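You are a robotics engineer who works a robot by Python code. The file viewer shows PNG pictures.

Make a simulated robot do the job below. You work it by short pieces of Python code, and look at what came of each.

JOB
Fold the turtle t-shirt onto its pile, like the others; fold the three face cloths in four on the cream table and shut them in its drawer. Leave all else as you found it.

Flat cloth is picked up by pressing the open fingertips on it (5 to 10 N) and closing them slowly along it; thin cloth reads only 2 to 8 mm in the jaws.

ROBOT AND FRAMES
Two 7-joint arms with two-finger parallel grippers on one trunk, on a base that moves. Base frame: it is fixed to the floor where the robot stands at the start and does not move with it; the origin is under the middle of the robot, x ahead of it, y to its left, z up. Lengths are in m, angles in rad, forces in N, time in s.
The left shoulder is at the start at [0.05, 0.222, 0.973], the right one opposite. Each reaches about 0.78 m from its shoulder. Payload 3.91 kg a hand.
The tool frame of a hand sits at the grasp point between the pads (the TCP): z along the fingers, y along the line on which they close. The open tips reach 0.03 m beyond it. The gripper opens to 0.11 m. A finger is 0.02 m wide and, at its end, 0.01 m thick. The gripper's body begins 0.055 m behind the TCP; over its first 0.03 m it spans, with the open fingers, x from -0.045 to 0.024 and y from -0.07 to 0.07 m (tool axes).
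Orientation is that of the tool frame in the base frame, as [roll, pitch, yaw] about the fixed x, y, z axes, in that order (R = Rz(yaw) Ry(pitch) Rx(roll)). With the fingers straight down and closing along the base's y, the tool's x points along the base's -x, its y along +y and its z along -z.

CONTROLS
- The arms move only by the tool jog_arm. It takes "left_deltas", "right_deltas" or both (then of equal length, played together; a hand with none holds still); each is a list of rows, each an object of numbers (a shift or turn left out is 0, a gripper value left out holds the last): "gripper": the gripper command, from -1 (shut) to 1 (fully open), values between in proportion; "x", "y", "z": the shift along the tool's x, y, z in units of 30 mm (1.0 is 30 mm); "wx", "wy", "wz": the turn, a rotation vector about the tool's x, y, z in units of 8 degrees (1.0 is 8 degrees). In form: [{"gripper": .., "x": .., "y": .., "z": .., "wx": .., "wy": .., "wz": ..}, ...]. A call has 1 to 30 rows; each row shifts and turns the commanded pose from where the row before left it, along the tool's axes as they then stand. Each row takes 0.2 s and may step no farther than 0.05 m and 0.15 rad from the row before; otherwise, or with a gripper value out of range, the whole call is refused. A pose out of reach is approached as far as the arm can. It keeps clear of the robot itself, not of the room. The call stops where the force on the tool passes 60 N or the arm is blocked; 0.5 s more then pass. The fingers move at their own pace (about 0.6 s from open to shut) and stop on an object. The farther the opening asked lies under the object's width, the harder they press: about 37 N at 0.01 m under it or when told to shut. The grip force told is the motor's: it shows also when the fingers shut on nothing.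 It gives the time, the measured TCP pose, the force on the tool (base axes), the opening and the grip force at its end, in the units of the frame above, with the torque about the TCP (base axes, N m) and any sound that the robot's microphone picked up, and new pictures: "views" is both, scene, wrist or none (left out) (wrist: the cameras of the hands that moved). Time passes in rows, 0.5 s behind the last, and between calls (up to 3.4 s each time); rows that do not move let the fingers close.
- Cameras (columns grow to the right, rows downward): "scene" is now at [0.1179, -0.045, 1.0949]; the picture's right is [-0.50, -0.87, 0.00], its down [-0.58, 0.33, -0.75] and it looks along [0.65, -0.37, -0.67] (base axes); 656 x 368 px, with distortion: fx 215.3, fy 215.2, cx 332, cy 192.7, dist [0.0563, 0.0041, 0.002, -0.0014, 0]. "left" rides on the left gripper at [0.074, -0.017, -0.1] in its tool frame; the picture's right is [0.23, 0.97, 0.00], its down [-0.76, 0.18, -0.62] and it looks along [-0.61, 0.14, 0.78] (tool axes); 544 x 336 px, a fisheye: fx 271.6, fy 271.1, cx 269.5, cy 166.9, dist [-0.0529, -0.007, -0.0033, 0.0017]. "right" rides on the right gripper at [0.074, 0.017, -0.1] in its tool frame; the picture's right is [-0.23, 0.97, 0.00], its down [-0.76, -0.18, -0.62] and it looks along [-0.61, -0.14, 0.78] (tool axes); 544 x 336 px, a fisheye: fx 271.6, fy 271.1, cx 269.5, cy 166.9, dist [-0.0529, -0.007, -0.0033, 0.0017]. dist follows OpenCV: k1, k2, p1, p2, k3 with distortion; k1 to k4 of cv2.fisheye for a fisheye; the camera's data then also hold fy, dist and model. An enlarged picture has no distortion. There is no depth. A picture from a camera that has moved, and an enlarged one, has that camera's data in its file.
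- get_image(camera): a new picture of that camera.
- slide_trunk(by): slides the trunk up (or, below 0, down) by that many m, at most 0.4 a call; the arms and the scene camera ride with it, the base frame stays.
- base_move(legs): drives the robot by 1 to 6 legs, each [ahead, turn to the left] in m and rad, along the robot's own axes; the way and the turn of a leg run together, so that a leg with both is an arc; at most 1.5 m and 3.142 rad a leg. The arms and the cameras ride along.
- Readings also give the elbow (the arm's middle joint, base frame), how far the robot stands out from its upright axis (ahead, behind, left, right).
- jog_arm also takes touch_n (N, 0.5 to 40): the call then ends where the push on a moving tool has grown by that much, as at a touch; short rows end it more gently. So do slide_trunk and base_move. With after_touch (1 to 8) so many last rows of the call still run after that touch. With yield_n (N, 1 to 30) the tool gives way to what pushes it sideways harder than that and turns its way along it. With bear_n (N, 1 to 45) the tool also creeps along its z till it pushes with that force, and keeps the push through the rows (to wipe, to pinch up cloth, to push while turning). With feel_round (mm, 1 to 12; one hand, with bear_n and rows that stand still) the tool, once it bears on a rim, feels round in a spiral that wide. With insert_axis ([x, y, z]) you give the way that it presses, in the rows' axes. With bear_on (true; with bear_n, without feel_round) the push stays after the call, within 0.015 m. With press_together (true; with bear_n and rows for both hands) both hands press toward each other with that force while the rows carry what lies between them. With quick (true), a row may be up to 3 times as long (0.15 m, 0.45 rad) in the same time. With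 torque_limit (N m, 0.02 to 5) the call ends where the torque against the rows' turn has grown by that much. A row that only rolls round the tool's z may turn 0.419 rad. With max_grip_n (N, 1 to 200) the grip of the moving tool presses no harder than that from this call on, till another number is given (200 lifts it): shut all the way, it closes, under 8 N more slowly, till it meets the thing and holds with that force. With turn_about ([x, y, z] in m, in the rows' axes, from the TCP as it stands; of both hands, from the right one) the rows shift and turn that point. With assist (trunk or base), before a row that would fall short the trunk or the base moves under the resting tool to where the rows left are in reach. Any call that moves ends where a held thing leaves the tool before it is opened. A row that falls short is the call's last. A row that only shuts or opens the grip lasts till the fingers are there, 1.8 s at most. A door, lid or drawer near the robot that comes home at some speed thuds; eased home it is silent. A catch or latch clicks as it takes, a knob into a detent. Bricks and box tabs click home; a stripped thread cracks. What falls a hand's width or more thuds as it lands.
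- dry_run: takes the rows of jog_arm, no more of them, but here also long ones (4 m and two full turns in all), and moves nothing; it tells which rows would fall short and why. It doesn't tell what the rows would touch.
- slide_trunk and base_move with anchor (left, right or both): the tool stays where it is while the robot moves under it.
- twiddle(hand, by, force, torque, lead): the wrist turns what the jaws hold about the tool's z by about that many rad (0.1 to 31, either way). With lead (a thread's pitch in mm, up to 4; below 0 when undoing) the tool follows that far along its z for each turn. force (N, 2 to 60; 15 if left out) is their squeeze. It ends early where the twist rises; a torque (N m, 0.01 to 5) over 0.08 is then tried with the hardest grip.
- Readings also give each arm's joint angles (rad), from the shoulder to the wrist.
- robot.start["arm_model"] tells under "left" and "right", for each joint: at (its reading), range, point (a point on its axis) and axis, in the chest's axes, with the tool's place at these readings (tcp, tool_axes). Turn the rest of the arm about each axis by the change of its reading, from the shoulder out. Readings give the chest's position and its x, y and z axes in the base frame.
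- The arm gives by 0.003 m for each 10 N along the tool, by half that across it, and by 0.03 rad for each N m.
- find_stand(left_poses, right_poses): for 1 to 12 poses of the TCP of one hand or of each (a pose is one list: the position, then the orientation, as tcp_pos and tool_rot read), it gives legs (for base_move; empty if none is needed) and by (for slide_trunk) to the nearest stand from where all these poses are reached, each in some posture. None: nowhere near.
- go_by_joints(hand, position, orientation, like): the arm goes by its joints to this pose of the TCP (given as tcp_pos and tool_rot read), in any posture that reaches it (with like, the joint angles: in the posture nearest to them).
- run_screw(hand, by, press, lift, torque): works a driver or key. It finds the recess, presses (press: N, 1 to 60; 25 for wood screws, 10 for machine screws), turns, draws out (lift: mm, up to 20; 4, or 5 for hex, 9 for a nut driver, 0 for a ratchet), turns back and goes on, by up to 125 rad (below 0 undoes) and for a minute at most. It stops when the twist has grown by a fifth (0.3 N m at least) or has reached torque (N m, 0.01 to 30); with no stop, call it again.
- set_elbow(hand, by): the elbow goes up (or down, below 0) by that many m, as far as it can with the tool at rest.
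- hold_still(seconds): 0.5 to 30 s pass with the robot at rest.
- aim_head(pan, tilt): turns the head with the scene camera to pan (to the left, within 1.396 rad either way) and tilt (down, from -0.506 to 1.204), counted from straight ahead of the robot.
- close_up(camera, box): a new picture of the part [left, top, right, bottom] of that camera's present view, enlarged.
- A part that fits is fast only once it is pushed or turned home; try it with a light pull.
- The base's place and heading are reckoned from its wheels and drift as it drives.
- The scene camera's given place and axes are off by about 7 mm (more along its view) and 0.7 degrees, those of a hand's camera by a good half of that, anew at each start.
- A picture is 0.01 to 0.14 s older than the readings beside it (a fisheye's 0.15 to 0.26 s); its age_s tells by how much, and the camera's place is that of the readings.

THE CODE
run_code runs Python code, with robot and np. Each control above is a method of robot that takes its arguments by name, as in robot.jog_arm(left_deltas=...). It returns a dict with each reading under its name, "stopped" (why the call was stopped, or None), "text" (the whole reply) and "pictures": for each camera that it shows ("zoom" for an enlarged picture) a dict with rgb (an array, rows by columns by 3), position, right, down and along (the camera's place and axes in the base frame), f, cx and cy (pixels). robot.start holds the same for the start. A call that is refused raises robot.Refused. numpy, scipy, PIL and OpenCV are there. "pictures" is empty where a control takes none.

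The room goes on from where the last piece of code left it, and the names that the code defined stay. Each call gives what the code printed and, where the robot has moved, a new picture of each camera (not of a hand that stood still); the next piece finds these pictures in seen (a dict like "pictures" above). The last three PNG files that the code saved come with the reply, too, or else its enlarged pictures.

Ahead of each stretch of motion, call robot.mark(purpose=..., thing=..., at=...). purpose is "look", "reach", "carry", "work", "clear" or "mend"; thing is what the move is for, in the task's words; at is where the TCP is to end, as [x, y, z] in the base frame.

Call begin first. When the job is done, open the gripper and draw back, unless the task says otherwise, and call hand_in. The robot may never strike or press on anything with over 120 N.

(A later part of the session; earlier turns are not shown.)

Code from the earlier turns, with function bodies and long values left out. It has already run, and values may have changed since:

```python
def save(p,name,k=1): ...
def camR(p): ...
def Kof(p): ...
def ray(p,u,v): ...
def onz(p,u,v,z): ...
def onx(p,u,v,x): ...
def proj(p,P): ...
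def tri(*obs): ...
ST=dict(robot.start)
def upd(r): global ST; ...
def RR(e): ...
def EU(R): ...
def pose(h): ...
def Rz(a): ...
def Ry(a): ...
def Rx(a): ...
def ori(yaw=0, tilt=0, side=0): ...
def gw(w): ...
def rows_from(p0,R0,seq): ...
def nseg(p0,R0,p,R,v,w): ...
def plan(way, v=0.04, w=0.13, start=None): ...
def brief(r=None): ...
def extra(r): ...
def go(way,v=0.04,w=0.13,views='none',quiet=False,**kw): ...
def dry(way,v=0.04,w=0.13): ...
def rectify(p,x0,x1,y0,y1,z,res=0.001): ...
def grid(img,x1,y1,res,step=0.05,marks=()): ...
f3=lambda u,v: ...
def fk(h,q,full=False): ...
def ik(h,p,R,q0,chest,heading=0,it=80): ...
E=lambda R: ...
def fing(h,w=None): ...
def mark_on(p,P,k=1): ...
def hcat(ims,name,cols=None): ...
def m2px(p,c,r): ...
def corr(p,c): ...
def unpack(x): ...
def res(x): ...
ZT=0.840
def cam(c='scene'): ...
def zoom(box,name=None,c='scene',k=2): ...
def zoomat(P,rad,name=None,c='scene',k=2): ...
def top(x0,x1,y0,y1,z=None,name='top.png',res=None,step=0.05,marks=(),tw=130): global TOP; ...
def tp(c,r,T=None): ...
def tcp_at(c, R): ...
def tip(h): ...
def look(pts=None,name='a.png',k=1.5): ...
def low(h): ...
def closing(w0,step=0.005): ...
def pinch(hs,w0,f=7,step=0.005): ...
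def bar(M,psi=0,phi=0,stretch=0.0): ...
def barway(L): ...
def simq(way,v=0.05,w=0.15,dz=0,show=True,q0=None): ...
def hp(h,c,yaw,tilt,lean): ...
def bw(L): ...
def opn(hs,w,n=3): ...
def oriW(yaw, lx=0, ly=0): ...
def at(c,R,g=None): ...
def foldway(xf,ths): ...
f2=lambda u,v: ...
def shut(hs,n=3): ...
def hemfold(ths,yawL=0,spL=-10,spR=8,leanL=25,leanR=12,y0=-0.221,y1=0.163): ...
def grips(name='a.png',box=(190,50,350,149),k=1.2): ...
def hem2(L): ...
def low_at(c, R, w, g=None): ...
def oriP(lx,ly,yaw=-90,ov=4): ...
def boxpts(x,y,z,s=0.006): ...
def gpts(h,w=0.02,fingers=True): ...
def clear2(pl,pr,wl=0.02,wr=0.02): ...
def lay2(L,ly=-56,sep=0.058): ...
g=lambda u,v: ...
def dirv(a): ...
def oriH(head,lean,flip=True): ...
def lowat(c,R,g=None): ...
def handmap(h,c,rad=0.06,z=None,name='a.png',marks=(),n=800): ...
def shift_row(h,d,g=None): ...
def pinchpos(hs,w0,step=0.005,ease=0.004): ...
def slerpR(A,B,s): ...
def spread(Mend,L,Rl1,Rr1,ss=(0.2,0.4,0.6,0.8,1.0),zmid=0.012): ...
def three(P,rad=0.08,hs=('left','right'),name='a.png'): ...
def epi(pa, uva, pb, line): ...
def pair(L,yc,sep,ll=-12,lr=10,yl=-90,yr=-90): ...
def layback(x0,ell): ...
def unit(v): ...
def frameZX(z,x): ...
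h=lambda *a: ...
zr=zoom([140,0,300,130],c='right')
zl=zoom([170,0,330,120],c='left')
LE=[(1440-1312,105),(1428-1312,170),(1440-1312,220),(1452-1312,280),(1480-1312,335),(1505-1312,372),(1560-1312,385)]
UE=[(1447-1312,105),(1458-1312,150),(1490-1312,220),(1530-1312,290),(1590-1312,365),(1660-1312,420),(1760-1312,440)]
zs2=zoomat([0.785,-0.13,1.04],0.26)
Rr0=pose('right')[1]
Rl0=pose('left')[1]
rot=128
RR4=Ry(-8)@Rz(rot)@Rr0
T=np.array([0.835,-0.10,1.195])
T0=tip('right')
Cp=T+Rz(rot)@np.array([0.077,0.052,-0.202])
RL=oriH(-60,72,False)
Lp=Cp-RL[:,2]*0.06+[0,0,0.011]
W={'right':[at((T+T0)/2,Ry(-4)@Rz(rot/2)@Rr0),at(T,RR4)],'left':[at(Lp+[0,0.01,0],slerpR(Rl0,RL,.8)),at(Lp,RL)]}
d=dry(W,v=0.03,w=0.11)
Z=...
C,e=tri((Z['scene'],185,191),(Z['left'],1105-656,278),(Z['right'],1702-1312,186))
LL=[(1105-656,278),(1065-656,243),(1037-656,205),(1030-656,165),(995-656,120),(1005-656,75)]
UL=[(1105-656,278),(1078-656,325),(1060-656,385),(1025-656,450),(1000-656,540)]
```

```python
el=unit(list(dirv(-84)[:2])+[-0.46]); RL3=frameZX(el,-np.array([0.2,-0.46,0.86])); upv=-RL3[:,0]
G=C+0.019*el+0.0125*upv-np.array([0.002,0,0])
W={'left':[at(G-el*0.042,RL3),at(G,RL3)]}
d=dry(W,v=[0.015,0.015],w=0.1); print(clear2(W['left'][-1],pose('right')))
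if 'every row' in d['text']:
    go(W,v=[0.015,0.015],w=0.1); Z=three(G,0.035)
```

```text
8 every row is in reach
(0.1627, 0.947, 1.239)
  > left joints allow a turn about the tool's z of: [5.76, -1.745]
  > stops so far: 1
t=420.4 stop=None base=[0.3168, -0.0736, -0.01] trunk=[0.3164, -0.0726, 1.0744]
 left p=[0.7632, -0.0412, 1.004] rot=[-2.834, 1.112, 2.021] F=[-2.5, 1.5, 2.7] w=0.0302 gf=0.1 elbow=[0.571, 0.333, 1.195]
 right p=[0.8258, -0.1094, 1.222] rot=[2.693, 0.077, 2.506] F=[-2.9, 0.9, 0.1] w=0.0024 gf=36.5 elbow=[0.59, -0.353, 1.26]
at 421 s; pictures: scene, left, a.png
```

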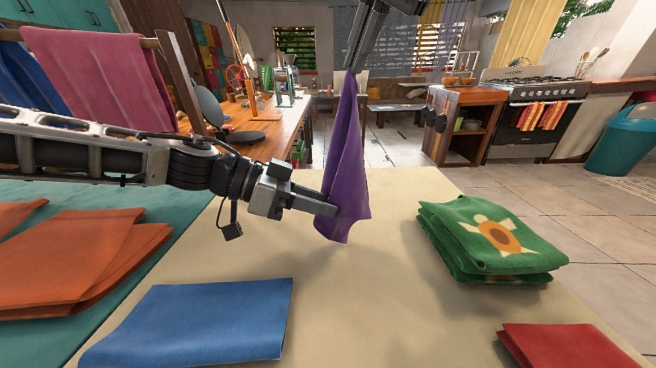

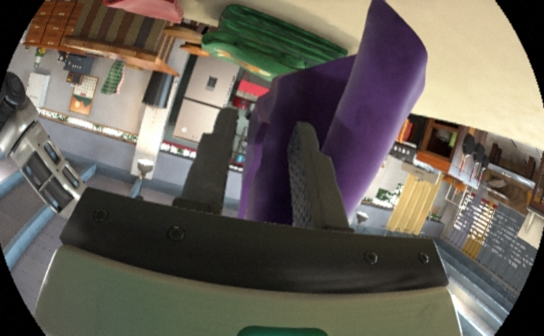

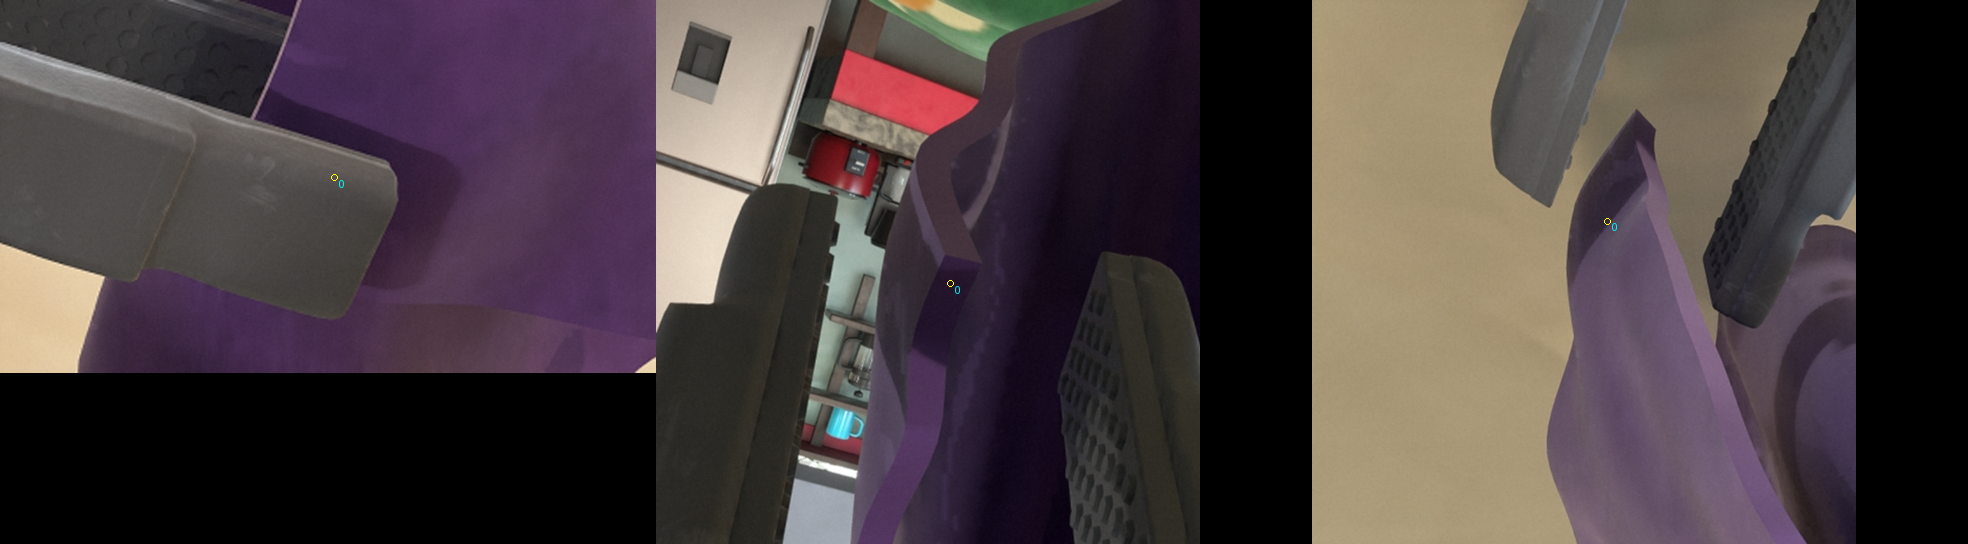

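```python
shut(['left'],3); brief(); print(np.linalg.norm(tip('left')-tip('right')))
Rl1=oriW(-90,0,-10); Rr1=oriW(-90,0,4)
W=spread([0.77,-0.13,1.105],0.219,Rl1,Rr1,zmid=0.022)
d=dry(W,v=0.025,w=0.1)
for a,b in zip(W['left'],W['right']): print(np.round(a[0],3),np.round(b[0],3),clear2(a,b))
if 'every row' in d['text'] and 0.0018<ST['left_width']<0.004:
    robot.mark(purpose='work',thing='spread the purple face cloth',at=[float(t) for t in W['left'][-1][0]])
    go(W,v=0.025,w=0.1); upd(robot.hold_still(seconds=1.5)); brief()
    zs=zoomat([0.77,-0.13,0.99],0.22,'a.png'); look(name='b.png')
```

```text
t=421.5 stop=None base=[0.3168, -0.0736, -0.01] trunk=[0.3164, -0.0725, 1.0744]
 left p=[0.7632, -0.0409, 1.0039] rot=[-2.833, 1.112, 2.023] F=[-2.6, 1.9, 3.0] w=0.0027 gf=37.0 elbow=[0.571, 0.333, 1.195]
 right p=[0.8258, -0.1094, 1.2218] rot=[2.695, 0.077, 2.506] F=[-3.0, 0.9, 0.1] w=0.0024 gf=37.2 elbow=[0.59, -0.353, 1.26]
0.21735482487937274
15 every row is in reach
[ 0.761 -0.023  1.032] [ 0.818 -0.146  1.23 ] (0.1678, 1.001, 1.256)
[ 0.761 -0.01   1.063] [ 0.808 -0.18   1.226] (0.1725, 1.058, 1.257)
[ 0.763 -0.003  1.091] [ 0.797 -0.208  1.206] (0.1636, 1.113, 1.244)
[ 0.766 -0.005  1.114] [ 0.784 -0.229  1.174] (0.1289, 1.156, 1.219)
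[ 0.77  -0.015  1.135] [ 0.77  -0.242  1.135] (0.0983, 1.185, 1.187)
  > left joints allow a turn about the tool's z of: [5.585, -0.873]
  > right joints allow a turn about the tool's z of: [4.014, -2.269]
  > stops so far: 1
t=425.2 stop=None base=[0.3168, -0.0735, -0.01] trunk=[0.3165, -0.0723, 1.0743]
 left p=[0.77, -0.0153, 1.1335] rot=[-3.14, 0.178, 1.567] F=[0.3, 2.9, -0.2] w=0.0027 gf=36.5 elbow=[0.554, 0.208, 1.301]
 right p=[0.7709, -0.2418, 1.1352] rot=[-3.14, -0.068, 1.574] F=[-0.7, 0.4, -0.3] w=0.0024 gf=36.8 elbow=[0.563, -0.438, 1.243]
t=426.9 stop=None base=[0.3168, -0.0736, -0.01] trunk=[0.3164, -0.0725, 1.0743]
 left p=[0.7695, -0.0154, 1.1344] rot=[3.138, 0.176, 1.569] F=[0.5, 3.1, 0.6] w=0.0027 gf=36.7 elbow=[0.552, 0.208, 1.302]
 right p=[0.7707, -0.2418, 1.1349] rot=[3.142, -0.068, 1.576] F=[-0.9, 0.6, -0.3] w=0.0024 gf=36.9 elbow=[0.563, -0.438, 1.243]
at 428 s; pictures: scene, right, left, a.png, b.png
```

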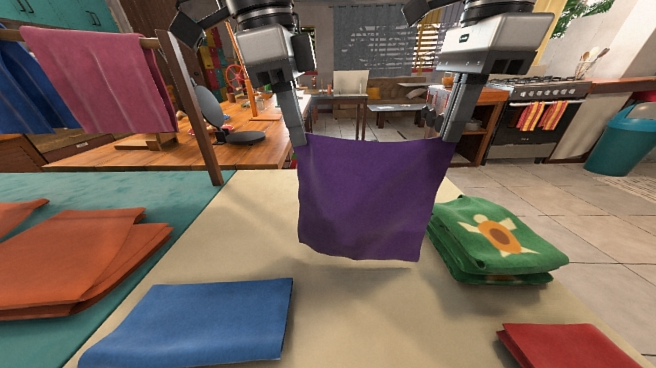

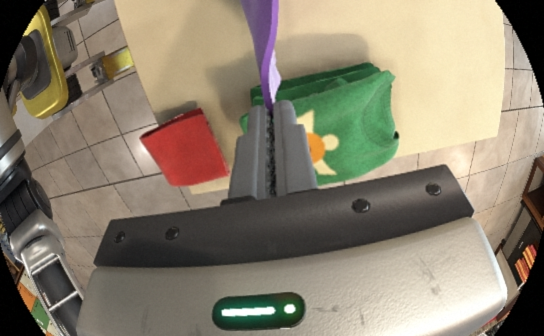

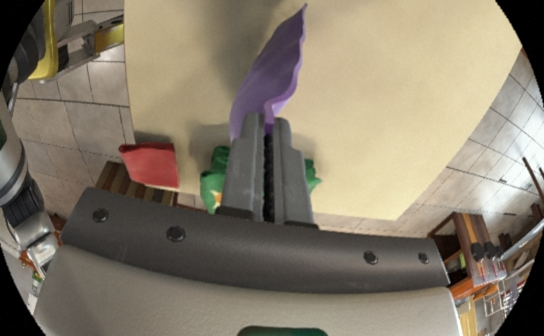

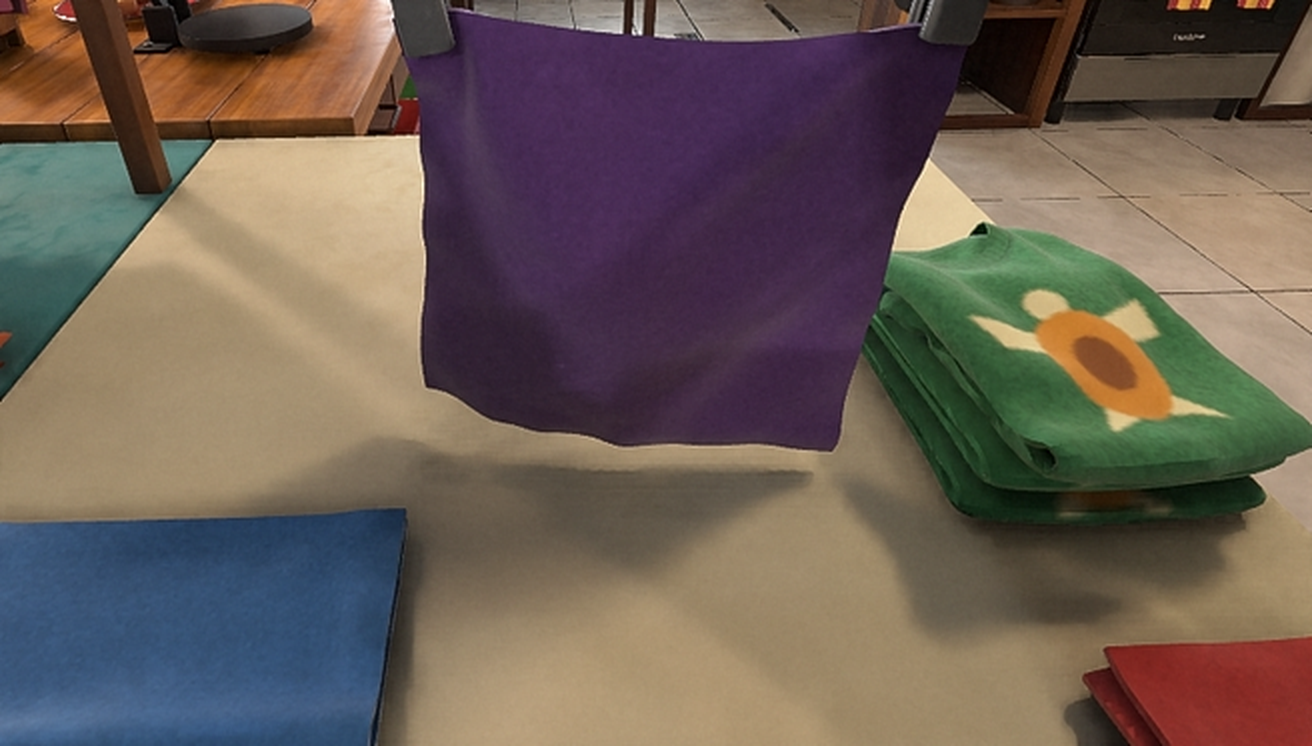

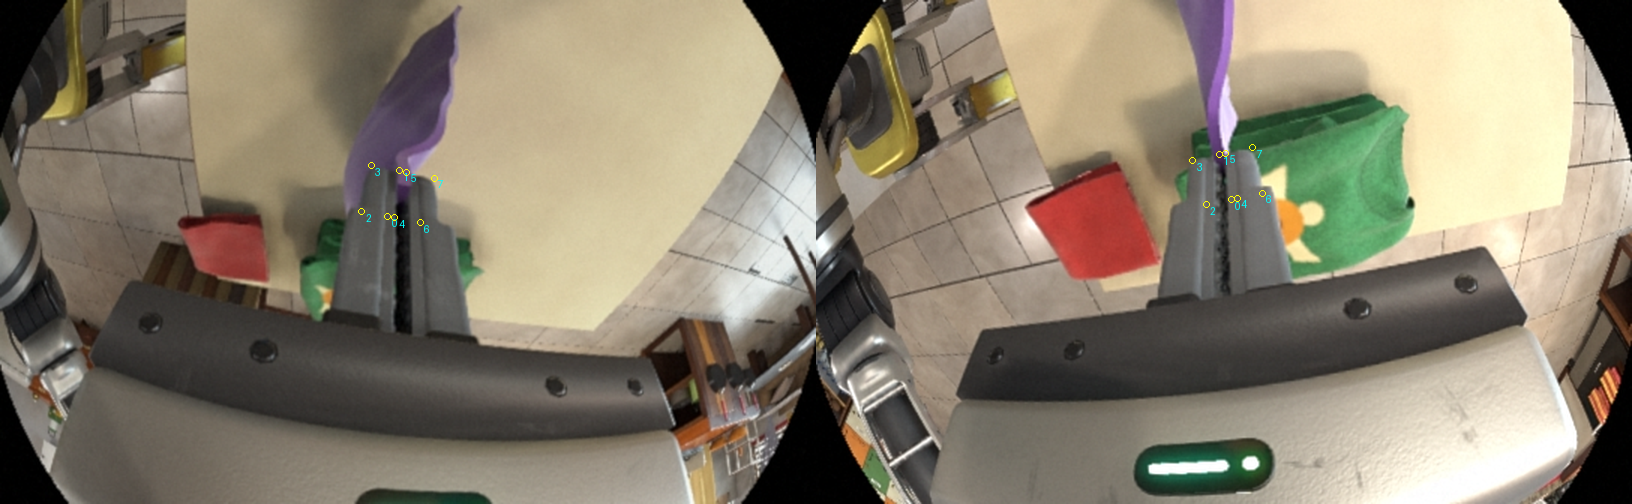

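```python
pl,pr=cam('left'),cam('right'); zs=zoomat([0.77,-0.13,0.99],0.22)
print(tri((zs,426/2,386/2),(pl,459/1.5,7/1.5)), onx(zs,833/2,450/2,0.77))
print('pile',onz(zs,965/2,515/2,0.845),onz(zs,865/2,345/2,0.85), onz(pr,(1372-816)/1.5,95/1.5,0.85), onz(pr,(1193-816)/1.5,130/1.5,0.85), onz(pr,(1408-816)/1.5,113/1.5,0.91))
print(tip('left'),tip('right'),ST['left_joint angles'],ST['right_joint angles'])
Lb=layback(0.715,0.232); Lb[-1]=(Lb[-1][0],Lb[-1][1],-33)
W=pair(Lb,-0.132,0.226,ll=-10,lr=-2)
d=dry(W,v=0.02)
fin=pair([(0.708,0.858,-42),(0.74,0.87,-42)],-0.132,0.23,ll=-10,lr=-4)
d=dry({h:W[h]+fin[h] for h in W},v=0.04)
```

```text
(array([0.8059, 0.0055, 0.8738]), [0.0017, 0.0017]) [ 0.77   -0.2422  0.8504]
pile [ 0.7273 -0.3027  0.845 ] [ 0.8654 -0.2972  0.85  ] [ 0.9141 -0.293   0.85  ] [ 0.7254 -0.2974  0.85  ] [ 0.9287 -0.2961  0.91  ]
[ 0.7696 -0.0207  1.1049] [ 0.7707 -0.2398  1.105 ] [2.51, 0.262, -2.22, 1.318, -0.515, 1.457, 2.325] [2.286, 0.553, -1.838, 1.363, -0.956, 1.772, -0.78]
23 every row is in reach
19 every row is in reach
at 428 s; pictures: scene, 830_zoom.png
```

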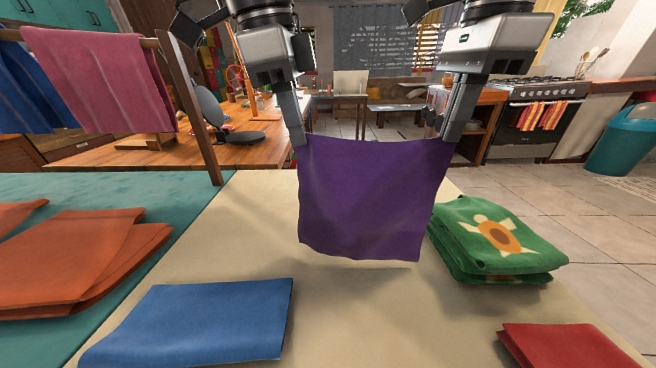

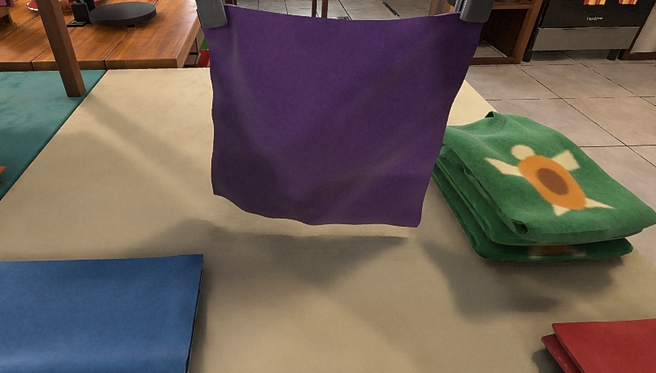

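```python
W=pair(Lb[:3],-0.143,0.226,ll=-10,lr=-2); W2=pair(Lb[3:],-0.137,0.226,ll=-10,lr=-4); W={h:W[h]+W2[h] for h in W}
d=dry(W,v=0.02)
if 'every row' in d['text']:
    robot.mark(purpose='work',thing='fold the purple face cloth in half',at=[float(t) for t in W['right'][-1][0]])
    go(W,v=0.02)
    look(name='b.png'); a=handmap('left',[0.71,-0.02],0.05,name=None,n=600); b=handmap('right',[0.71,-0.245],0.05,name=None,n=600); hcat([a,b],'a.png'); grips('c.png'); print(tip('left'),tip('right'))
```

```text
23 every row is in reach
  > left joints allow a turn about the tool's z of: [5.76, -0.873]
  > right joints allow a turn about the tool's z of: [3.84, -2.443]
  > stops so far: 1
t=433.0 stop=None base=[0.3168, -0.0735, -0.01] trunk=[0.3161, -0.0725, 1.0745]
 left p=[0.6954, -0.0197, 0.9047] rot=[-2.566, 0.173, 1.566] F=[0.5, -0.3, 0.2] w=0.0027 gf=36.7 elbow=[0.64, 0.217, 1.18]
 right p=[0.6968, -0.2487, 0.9043] rot=[-2.571, 0.073, 1.571] F=[-3.0, 2.0, -1.3] w=0.0024 gf=37.0 elbow=[0.613, -0.442, 1.146]
[ 0.679  -0.024   0.8799] [ 0.6806 -0.2505  0.8791]
at 433 s; pictures: scene, right, left, b.png, a.png, c.png
```

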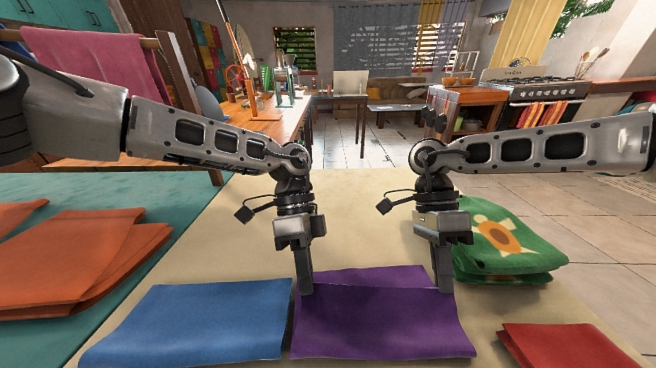

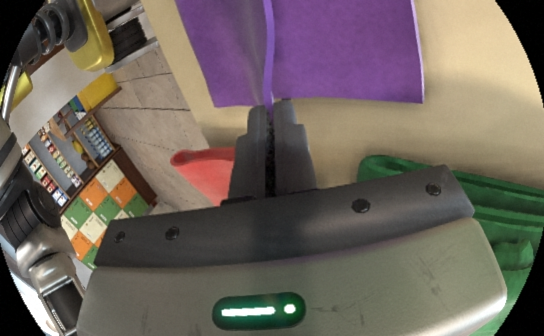

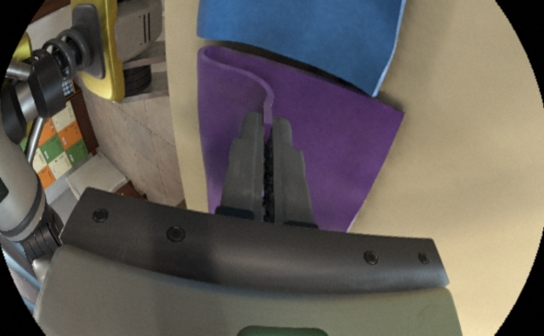

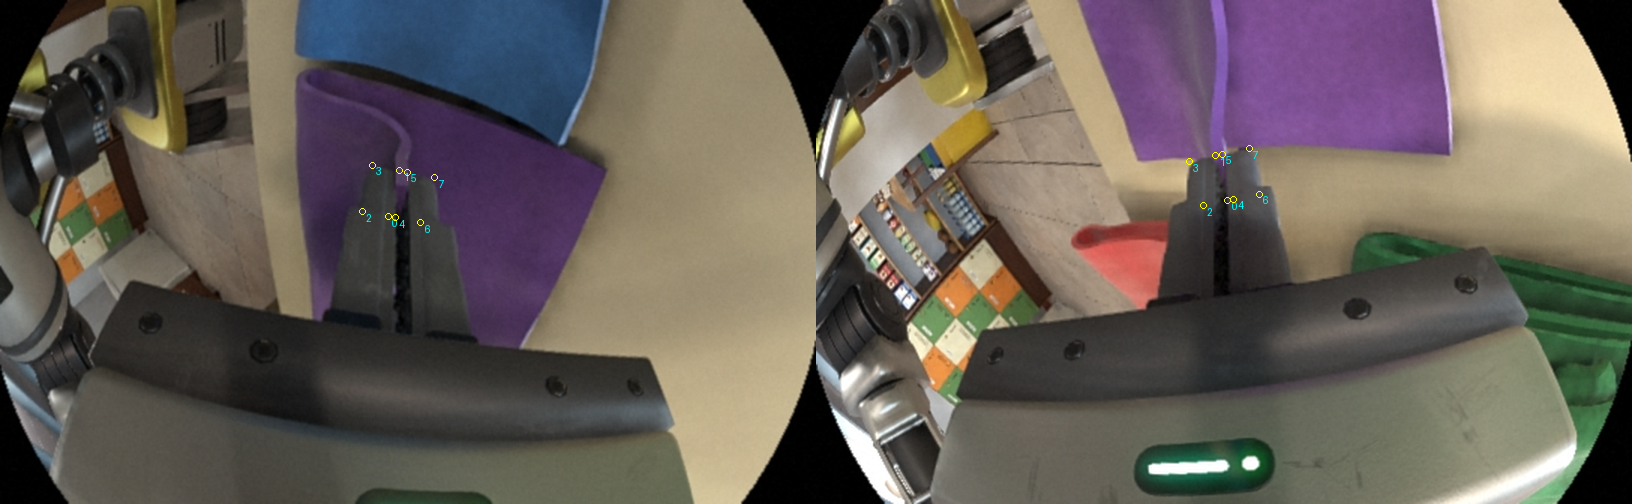

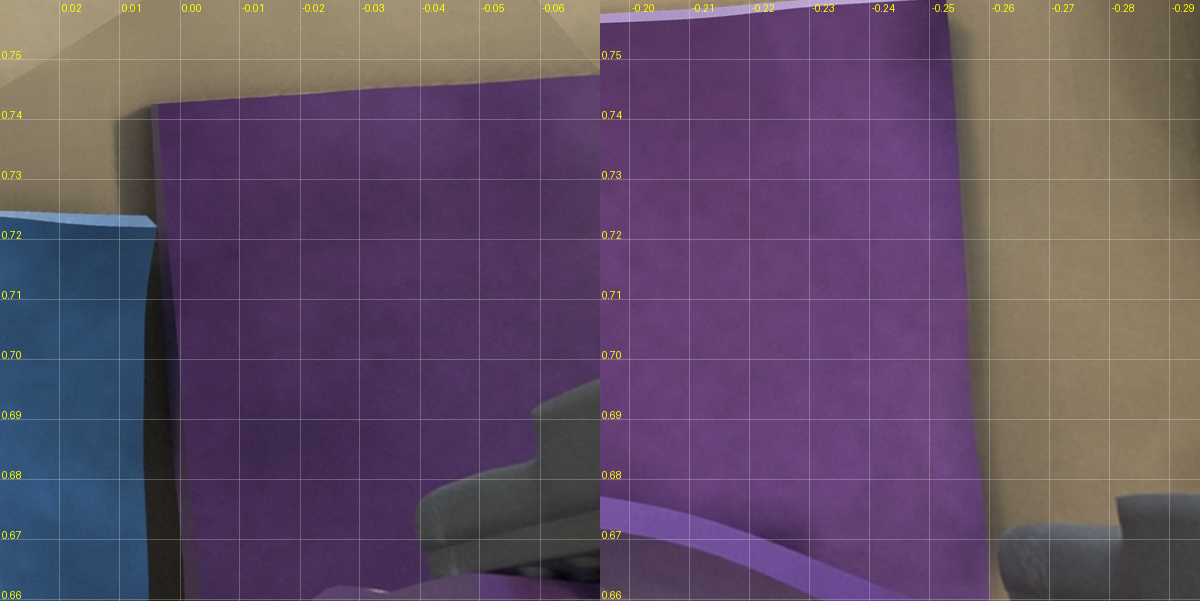

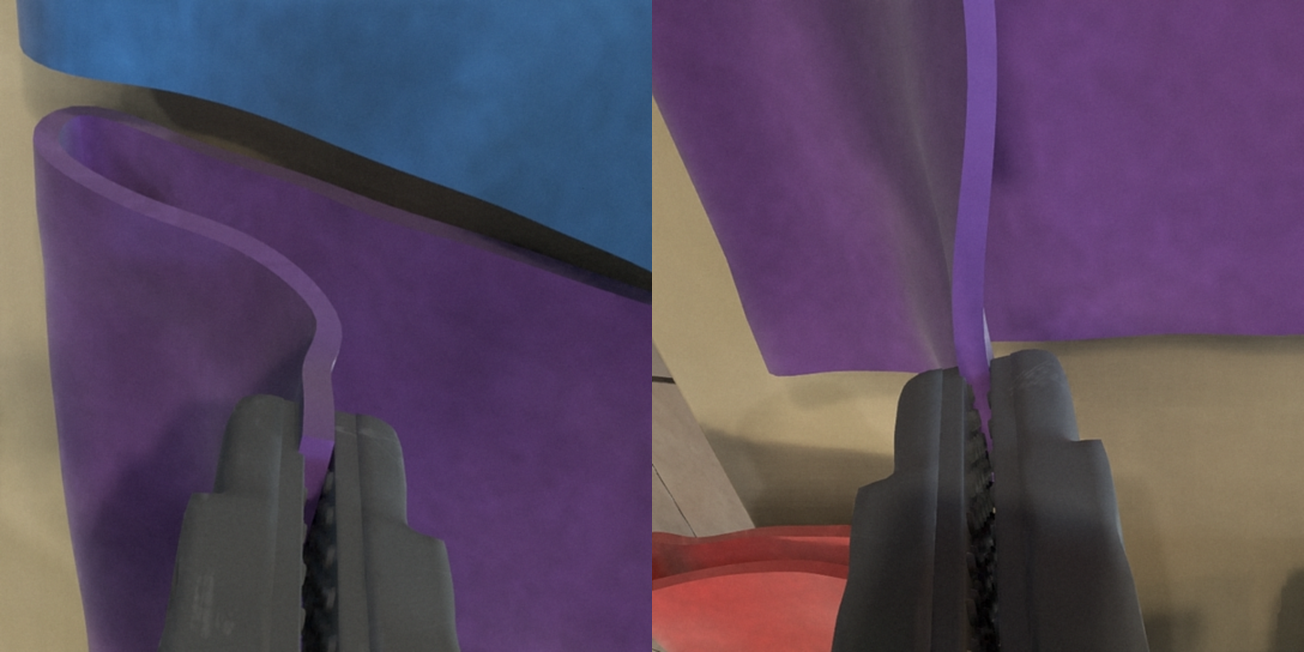

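```python
def in_tool(h,p,u,v,y=0.0):
    P,R=pose(h); o,dd=ray(p,u,v); o=R.T@(o-P); dd=R.T@dd; X=o+dd*(y-o[1])/dd[1]; return np.round(X-[0,0,0.03],4)
zs=zoomat(tip('left'),0.03); zs2=zoomat(tip('right'),0.03); hcat([mark_on(zs,fing('left')),mark_on(zs2,fing('right'))],'a.png')
pr=cam('right'); print(onz(pr,(1451-816)/1.5,154/1.5,ZT+0.003))
```

```text
[ 0.7609 -0.2523  0.843 ]
at 433 s; pictures: a.png
```

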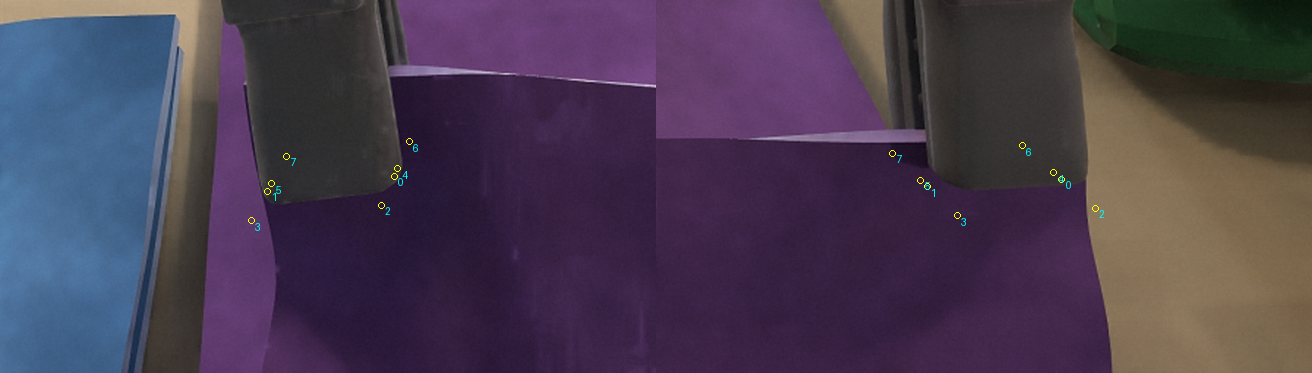

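```python
Rl=Rz(4)@oriW(-90,-40,-8); Rr=Rz(4)@oriW(-90,-41,-3)
tl=np.array([0.727,-0.009,0.858]); tr=np.array([0.753,-0.2385,0.857])
W={'left':[at(tl,Rl)],'right':[at(tr,Rr)]}
W2={'left':[at(tl+[0.027,0.002,0.012],Rz(4)@oriW(-90,-35,-8)),at(tl+[0.03,0.03,0.075],oriW(-90,-15,-4))],'right':[at(tr+[0.022,0.002,0.011],Rr),at(tr+[0.025,0.02,0.08],oriW(-95,-18,0))]}
d=dry({h:W[h]+W2[h] for h in W},v=0.015)
if 'every row' in d['text']:
    go(W,v=0.012)
    robot.mark(purpose='clear',thing='purple face cloth',at=[float(t) for t in W2['right'][-1][0]])
    opn(['left','right'],0.015,3); r=go(W2,v=[0.012,0.025]); print(r['text'])
    look(name='b.png'); top(0.58,0.80,-0.3,0.3,step=0.02)
```

```text
14 every row is in reach
  > left joints allow a turn about the tool's z of: [5.585, -0.873]
  > right joints allow a turn about the tool's z of: [4.189, -1.92]
  > stops so far: 1
t=435.1 stop=None base=[0.3168, -0.0736, -0.01] trunk=[0.3164, -0.0725, 1.0736]
 left p=[0.7463, -0.0035, 0.8803] rot=[-2.444, 0.143, 1.642] F=[-1.0, 0.4, -0.7] w=0.0027 gf=37.0 elbow=[0.659, 0.199, 1.127]
 right p=[0.7729, -0.2358, 0.8801] rot=[-2.423, 0.047, 1.639] F=[-1.0, 2.1, -0.7] w=0.0024 gf=37.7 elbow=[0.654, -0.357, 1.096]
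  > left joints allow a turn about the tool's z of: [5.585, -0.873]
  > right joints allow a turn about the tool's z of: [4.014, -2.269]
  > stops so far: 1
t=438.0 stop=None base=[0.3168, -0.0735, -0.01] trunk=[0.3166, -0.0724, 1.0741]
 left p=[0.7654, 0.0229, 0.9616] rot=[-2.878, 0.073, 1.573] F=[0.0, 2.6, 0.7] w=0.0146 gf=0.1 elbow=[0.618, 0.235, 1.215]
 right p=[0.7866, -0.218, 0.9659] rot=[-2.831, 0.026, 1.487] F=[-0.3, 0.4, -1.3] w=0.0154 gf=0.0 elbow=[0.623, -0.401, 1.177]
t: 438.0
left_tcp_pos: [0.7654, 0.0229, 0.9616]
left_tool_rot: [-2.878, 0.073, 1.573]
left_force: [0.0, 2.6, 0.7]
left_wrist_torque: [-0.26, -0.14, 0.23]
left_width: 0.0146
left_grip_force: 0.1
left_joint angles: [2.131, 0.361, -2.196, 1.452, -0.731, 1.412, 2.356]
left_elbow: [0.618, 0.235, 1.215]
right_tcp_pos: [0.7866, -0.218, 0.9659]
right_tool_rot: [-2.831, 0.026, 1.487]
right_force: [-0.3, 0.4, -1.3]
right_wrist_torque: [0.03, -0.1, 0.04]
right_width: 0.0154
right_grip_force: 0.0
right_joint angles: [1.976, 0.408, -2.005, 1.285, -0.925, 1.665, -0.737]
right_elbow: [0.623, -0.401, 1.177]
left joints allow a turn about the tool's z of: [5.585, -0.873]
right joints allow a turn about the tool's z of: [4.014, -2.269]
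trunk travel left (down, up): [-0.316, 0.166]
robot x, y, heading: [0.3168, -0.0735, -0.01]
stands out: [0.59, 0.29, 0.38, 0.4]
chest position: [0.3166, -0.0724, 1.0741]
chest axes: [[0.9999, -0.0145, -0.0003], [0.0145, 0.9999, -0.0001], [0.0003, 0.0001, 1.0]]
head pan, tilt: [0.002, 0.55]
stops so far: 1
top: x=0.8000-row*0.000462, y=0.3000-col*0.000462
at 438 s; pictures: scene, right, left, b.png, top.png
```

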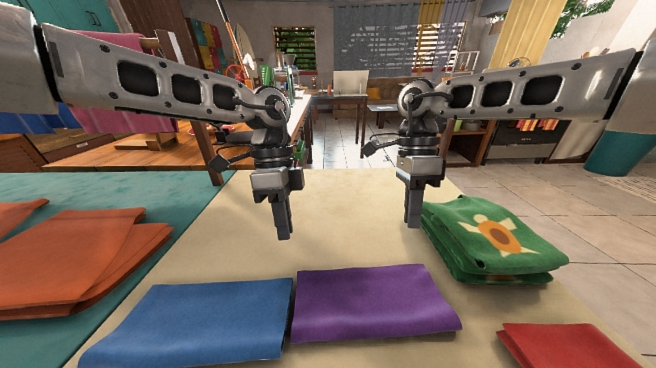

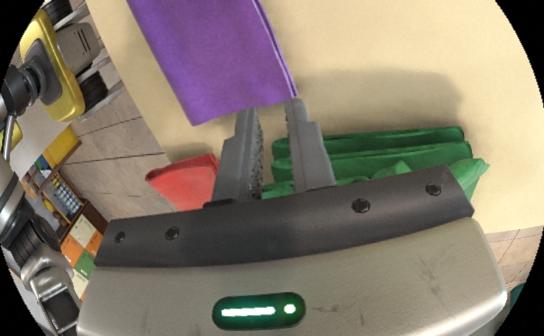

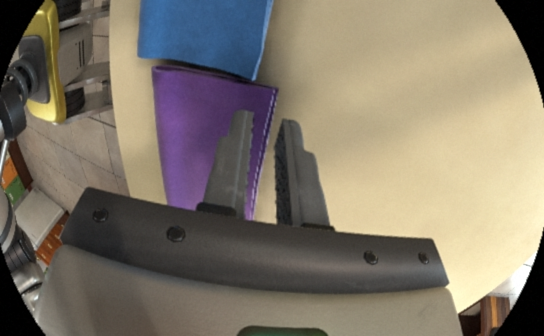

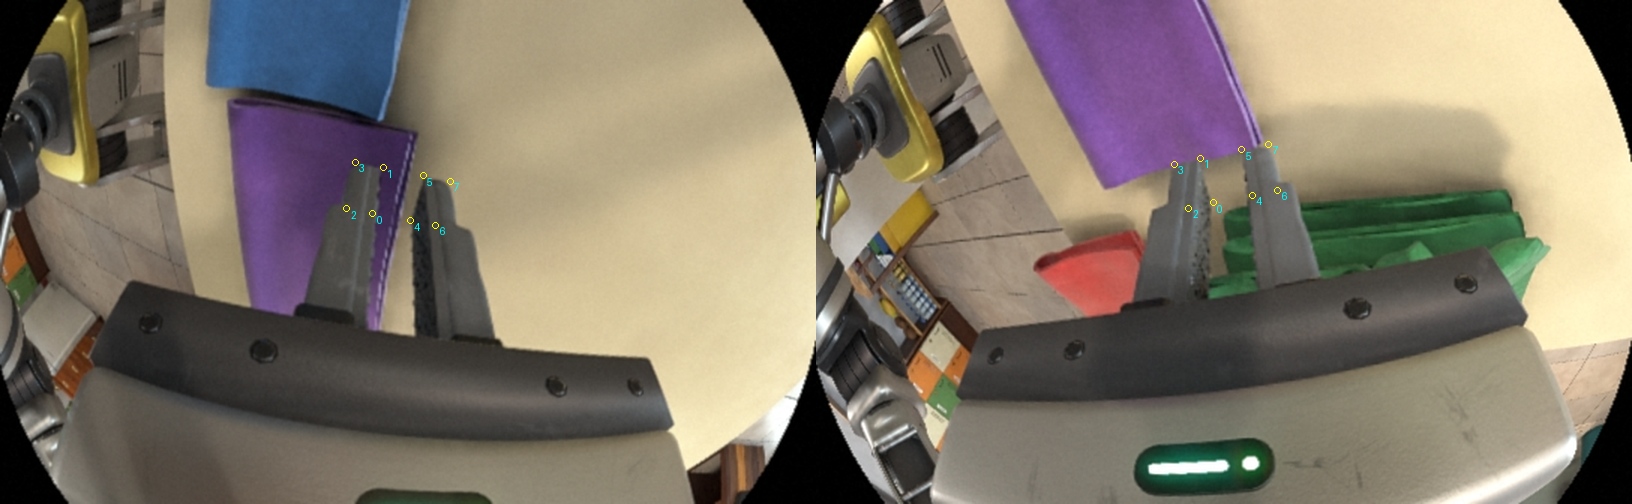

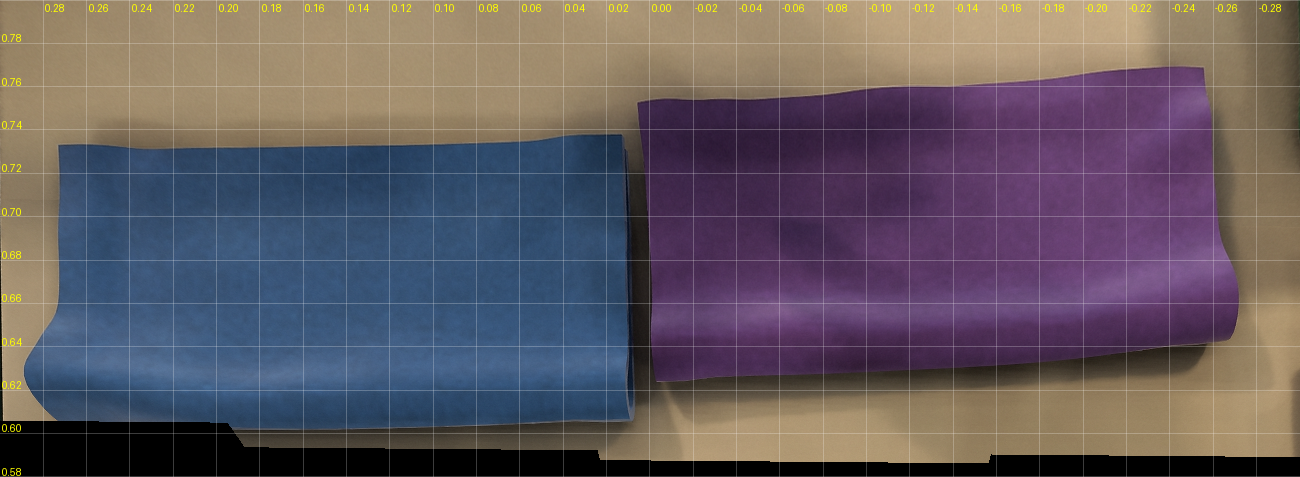

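```python
robot.mark(purpose='reach',thing='stand back for the second folds',at=[0.57,-0.218,0.966])
r=upd(robot.base_move(legs=[[-0.212,0.0]])); brief(r); extra(r)
top(0.46,0.82,-0.52,0.34,z=ZT+0.006,step=0.02); save(cam(),'s.png',2)
```

```text
t=439.9 stop=None base=[0.1023, -0.0654, -0.019] trunk=[0.1055, -0.0675, 1.0743]
 left p=[0.5546, 0.0267, 0.9619] rot=[-2.876, 0.073, 1.569] F=[-0.5, 1.0, -0.2] w=0.0146 gf=0.1 elbow=[0.408, 0.239, 1.215]
 right p=[0.5757, -0.2143, 0.9654] rot=[-2.827, 0.026, 1.485] F=[-2.3, 1.1, -1.0] w=0.0154 gf=0.1 elbow=[0.412, -0.396, 1.176]
  > stops so far: 1
top: x=0.8200-row*0.000662, y=0.3400-col*0.000662
at 440 s; pictures: scene, right, left, top.png, s.png
```

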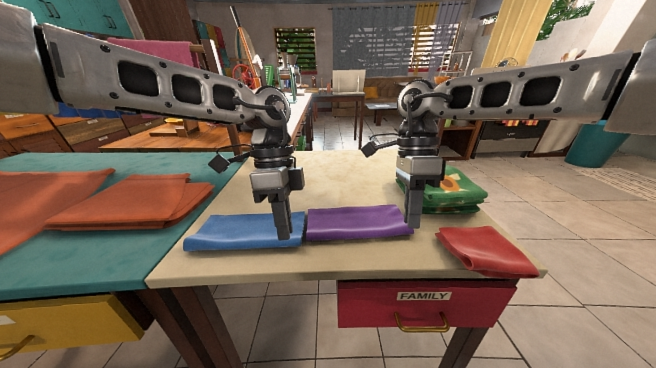

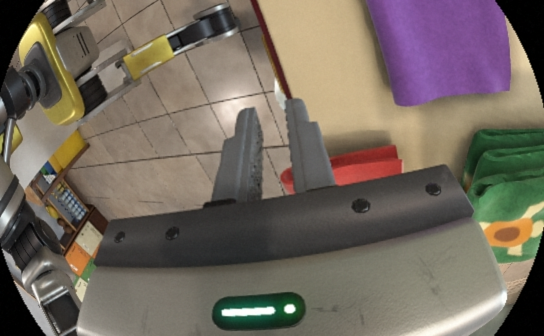

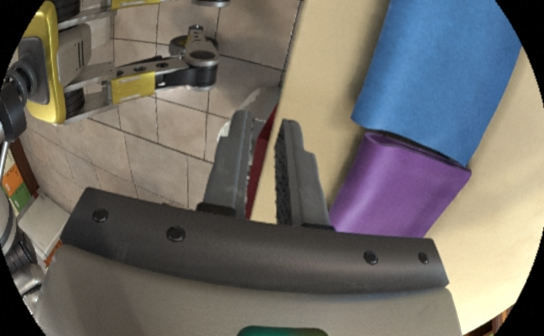

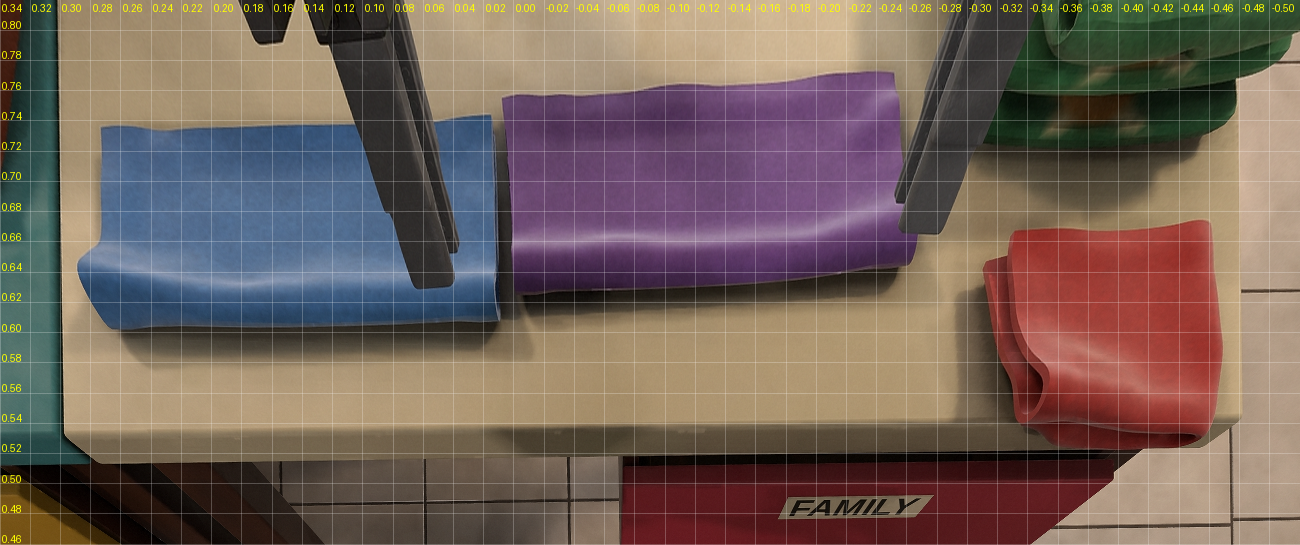

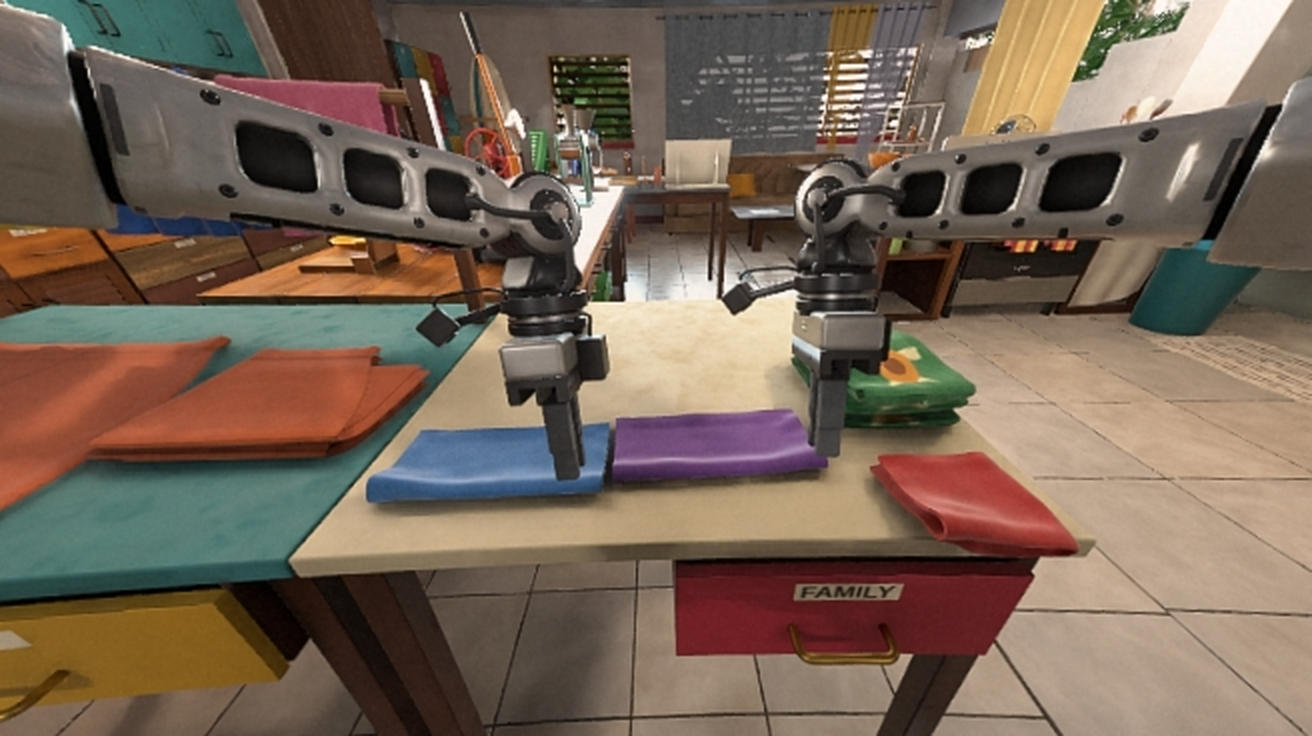

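```python
Rl=oriW(-178.5,3,0); Rr=oriW(-176,4,0)
cl=np.array([0.644,0.143,ZT+0.05]); cr=np.array([0.674,-0.125,ZT+0.05])
W={'left':[at(cl,Rl,gw(0.044))],'right':[at(cr,Rr,gw(0.044))]}
d=dry({h:W[h]+[at(W[h][0][0]+W[h][0][1][:,2]*0.03-[0,0,0.05],W[h][0][1])] for h in W},v=0.025,w=0.13)
if 'every row' in d['text']:
    robot.mark(purpose='reach',thing='middle lines of the blue and purple face cloths',at=[float(t) for t in W['right'][-1][0]])
    go(W,v=0.025,w=0.13)
    a=handmap('left',[0.66,0.143],0.15,z=ZT+0.007,name=None,marks=[cl[:2]]); b=handmap('right',[0.685,-0.125],0.15,z=ZT+0.007,name=None,marks=[cr[:2]]); hcat([a,b],'a.png')
```

```text
15 every row is in reach
  > left joints allow a turn about the tool's z of: [3.665, -2.443]
  > right joints allow a turn about the tool's z of: [2.443, -3.665]
  > stops so far: 1
t=442.9 stop=None base=[0.1047, -0.0689, -0.022] trunk=[0.105, -0.0676, 1.0745]
 left p=[0.642, 0.1426, 0.9198] rot=[3.138, -0.051, 0.028] F=[0.2, 1.4, 0.4] w=0.0435 gf=0.1 elbow=[0.4, 0.306, 1.161]
 right p=[0.6713, -0.1247, 0.9193] rot=[3.136, -0.07, 0.07] F=[-2.1, 0.2, -1.8] w=0.0443 gf=0.1 elbow=[0.433, -0.295, 1.171]
at 443 s; pictures: scene, right, left, a.png
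```

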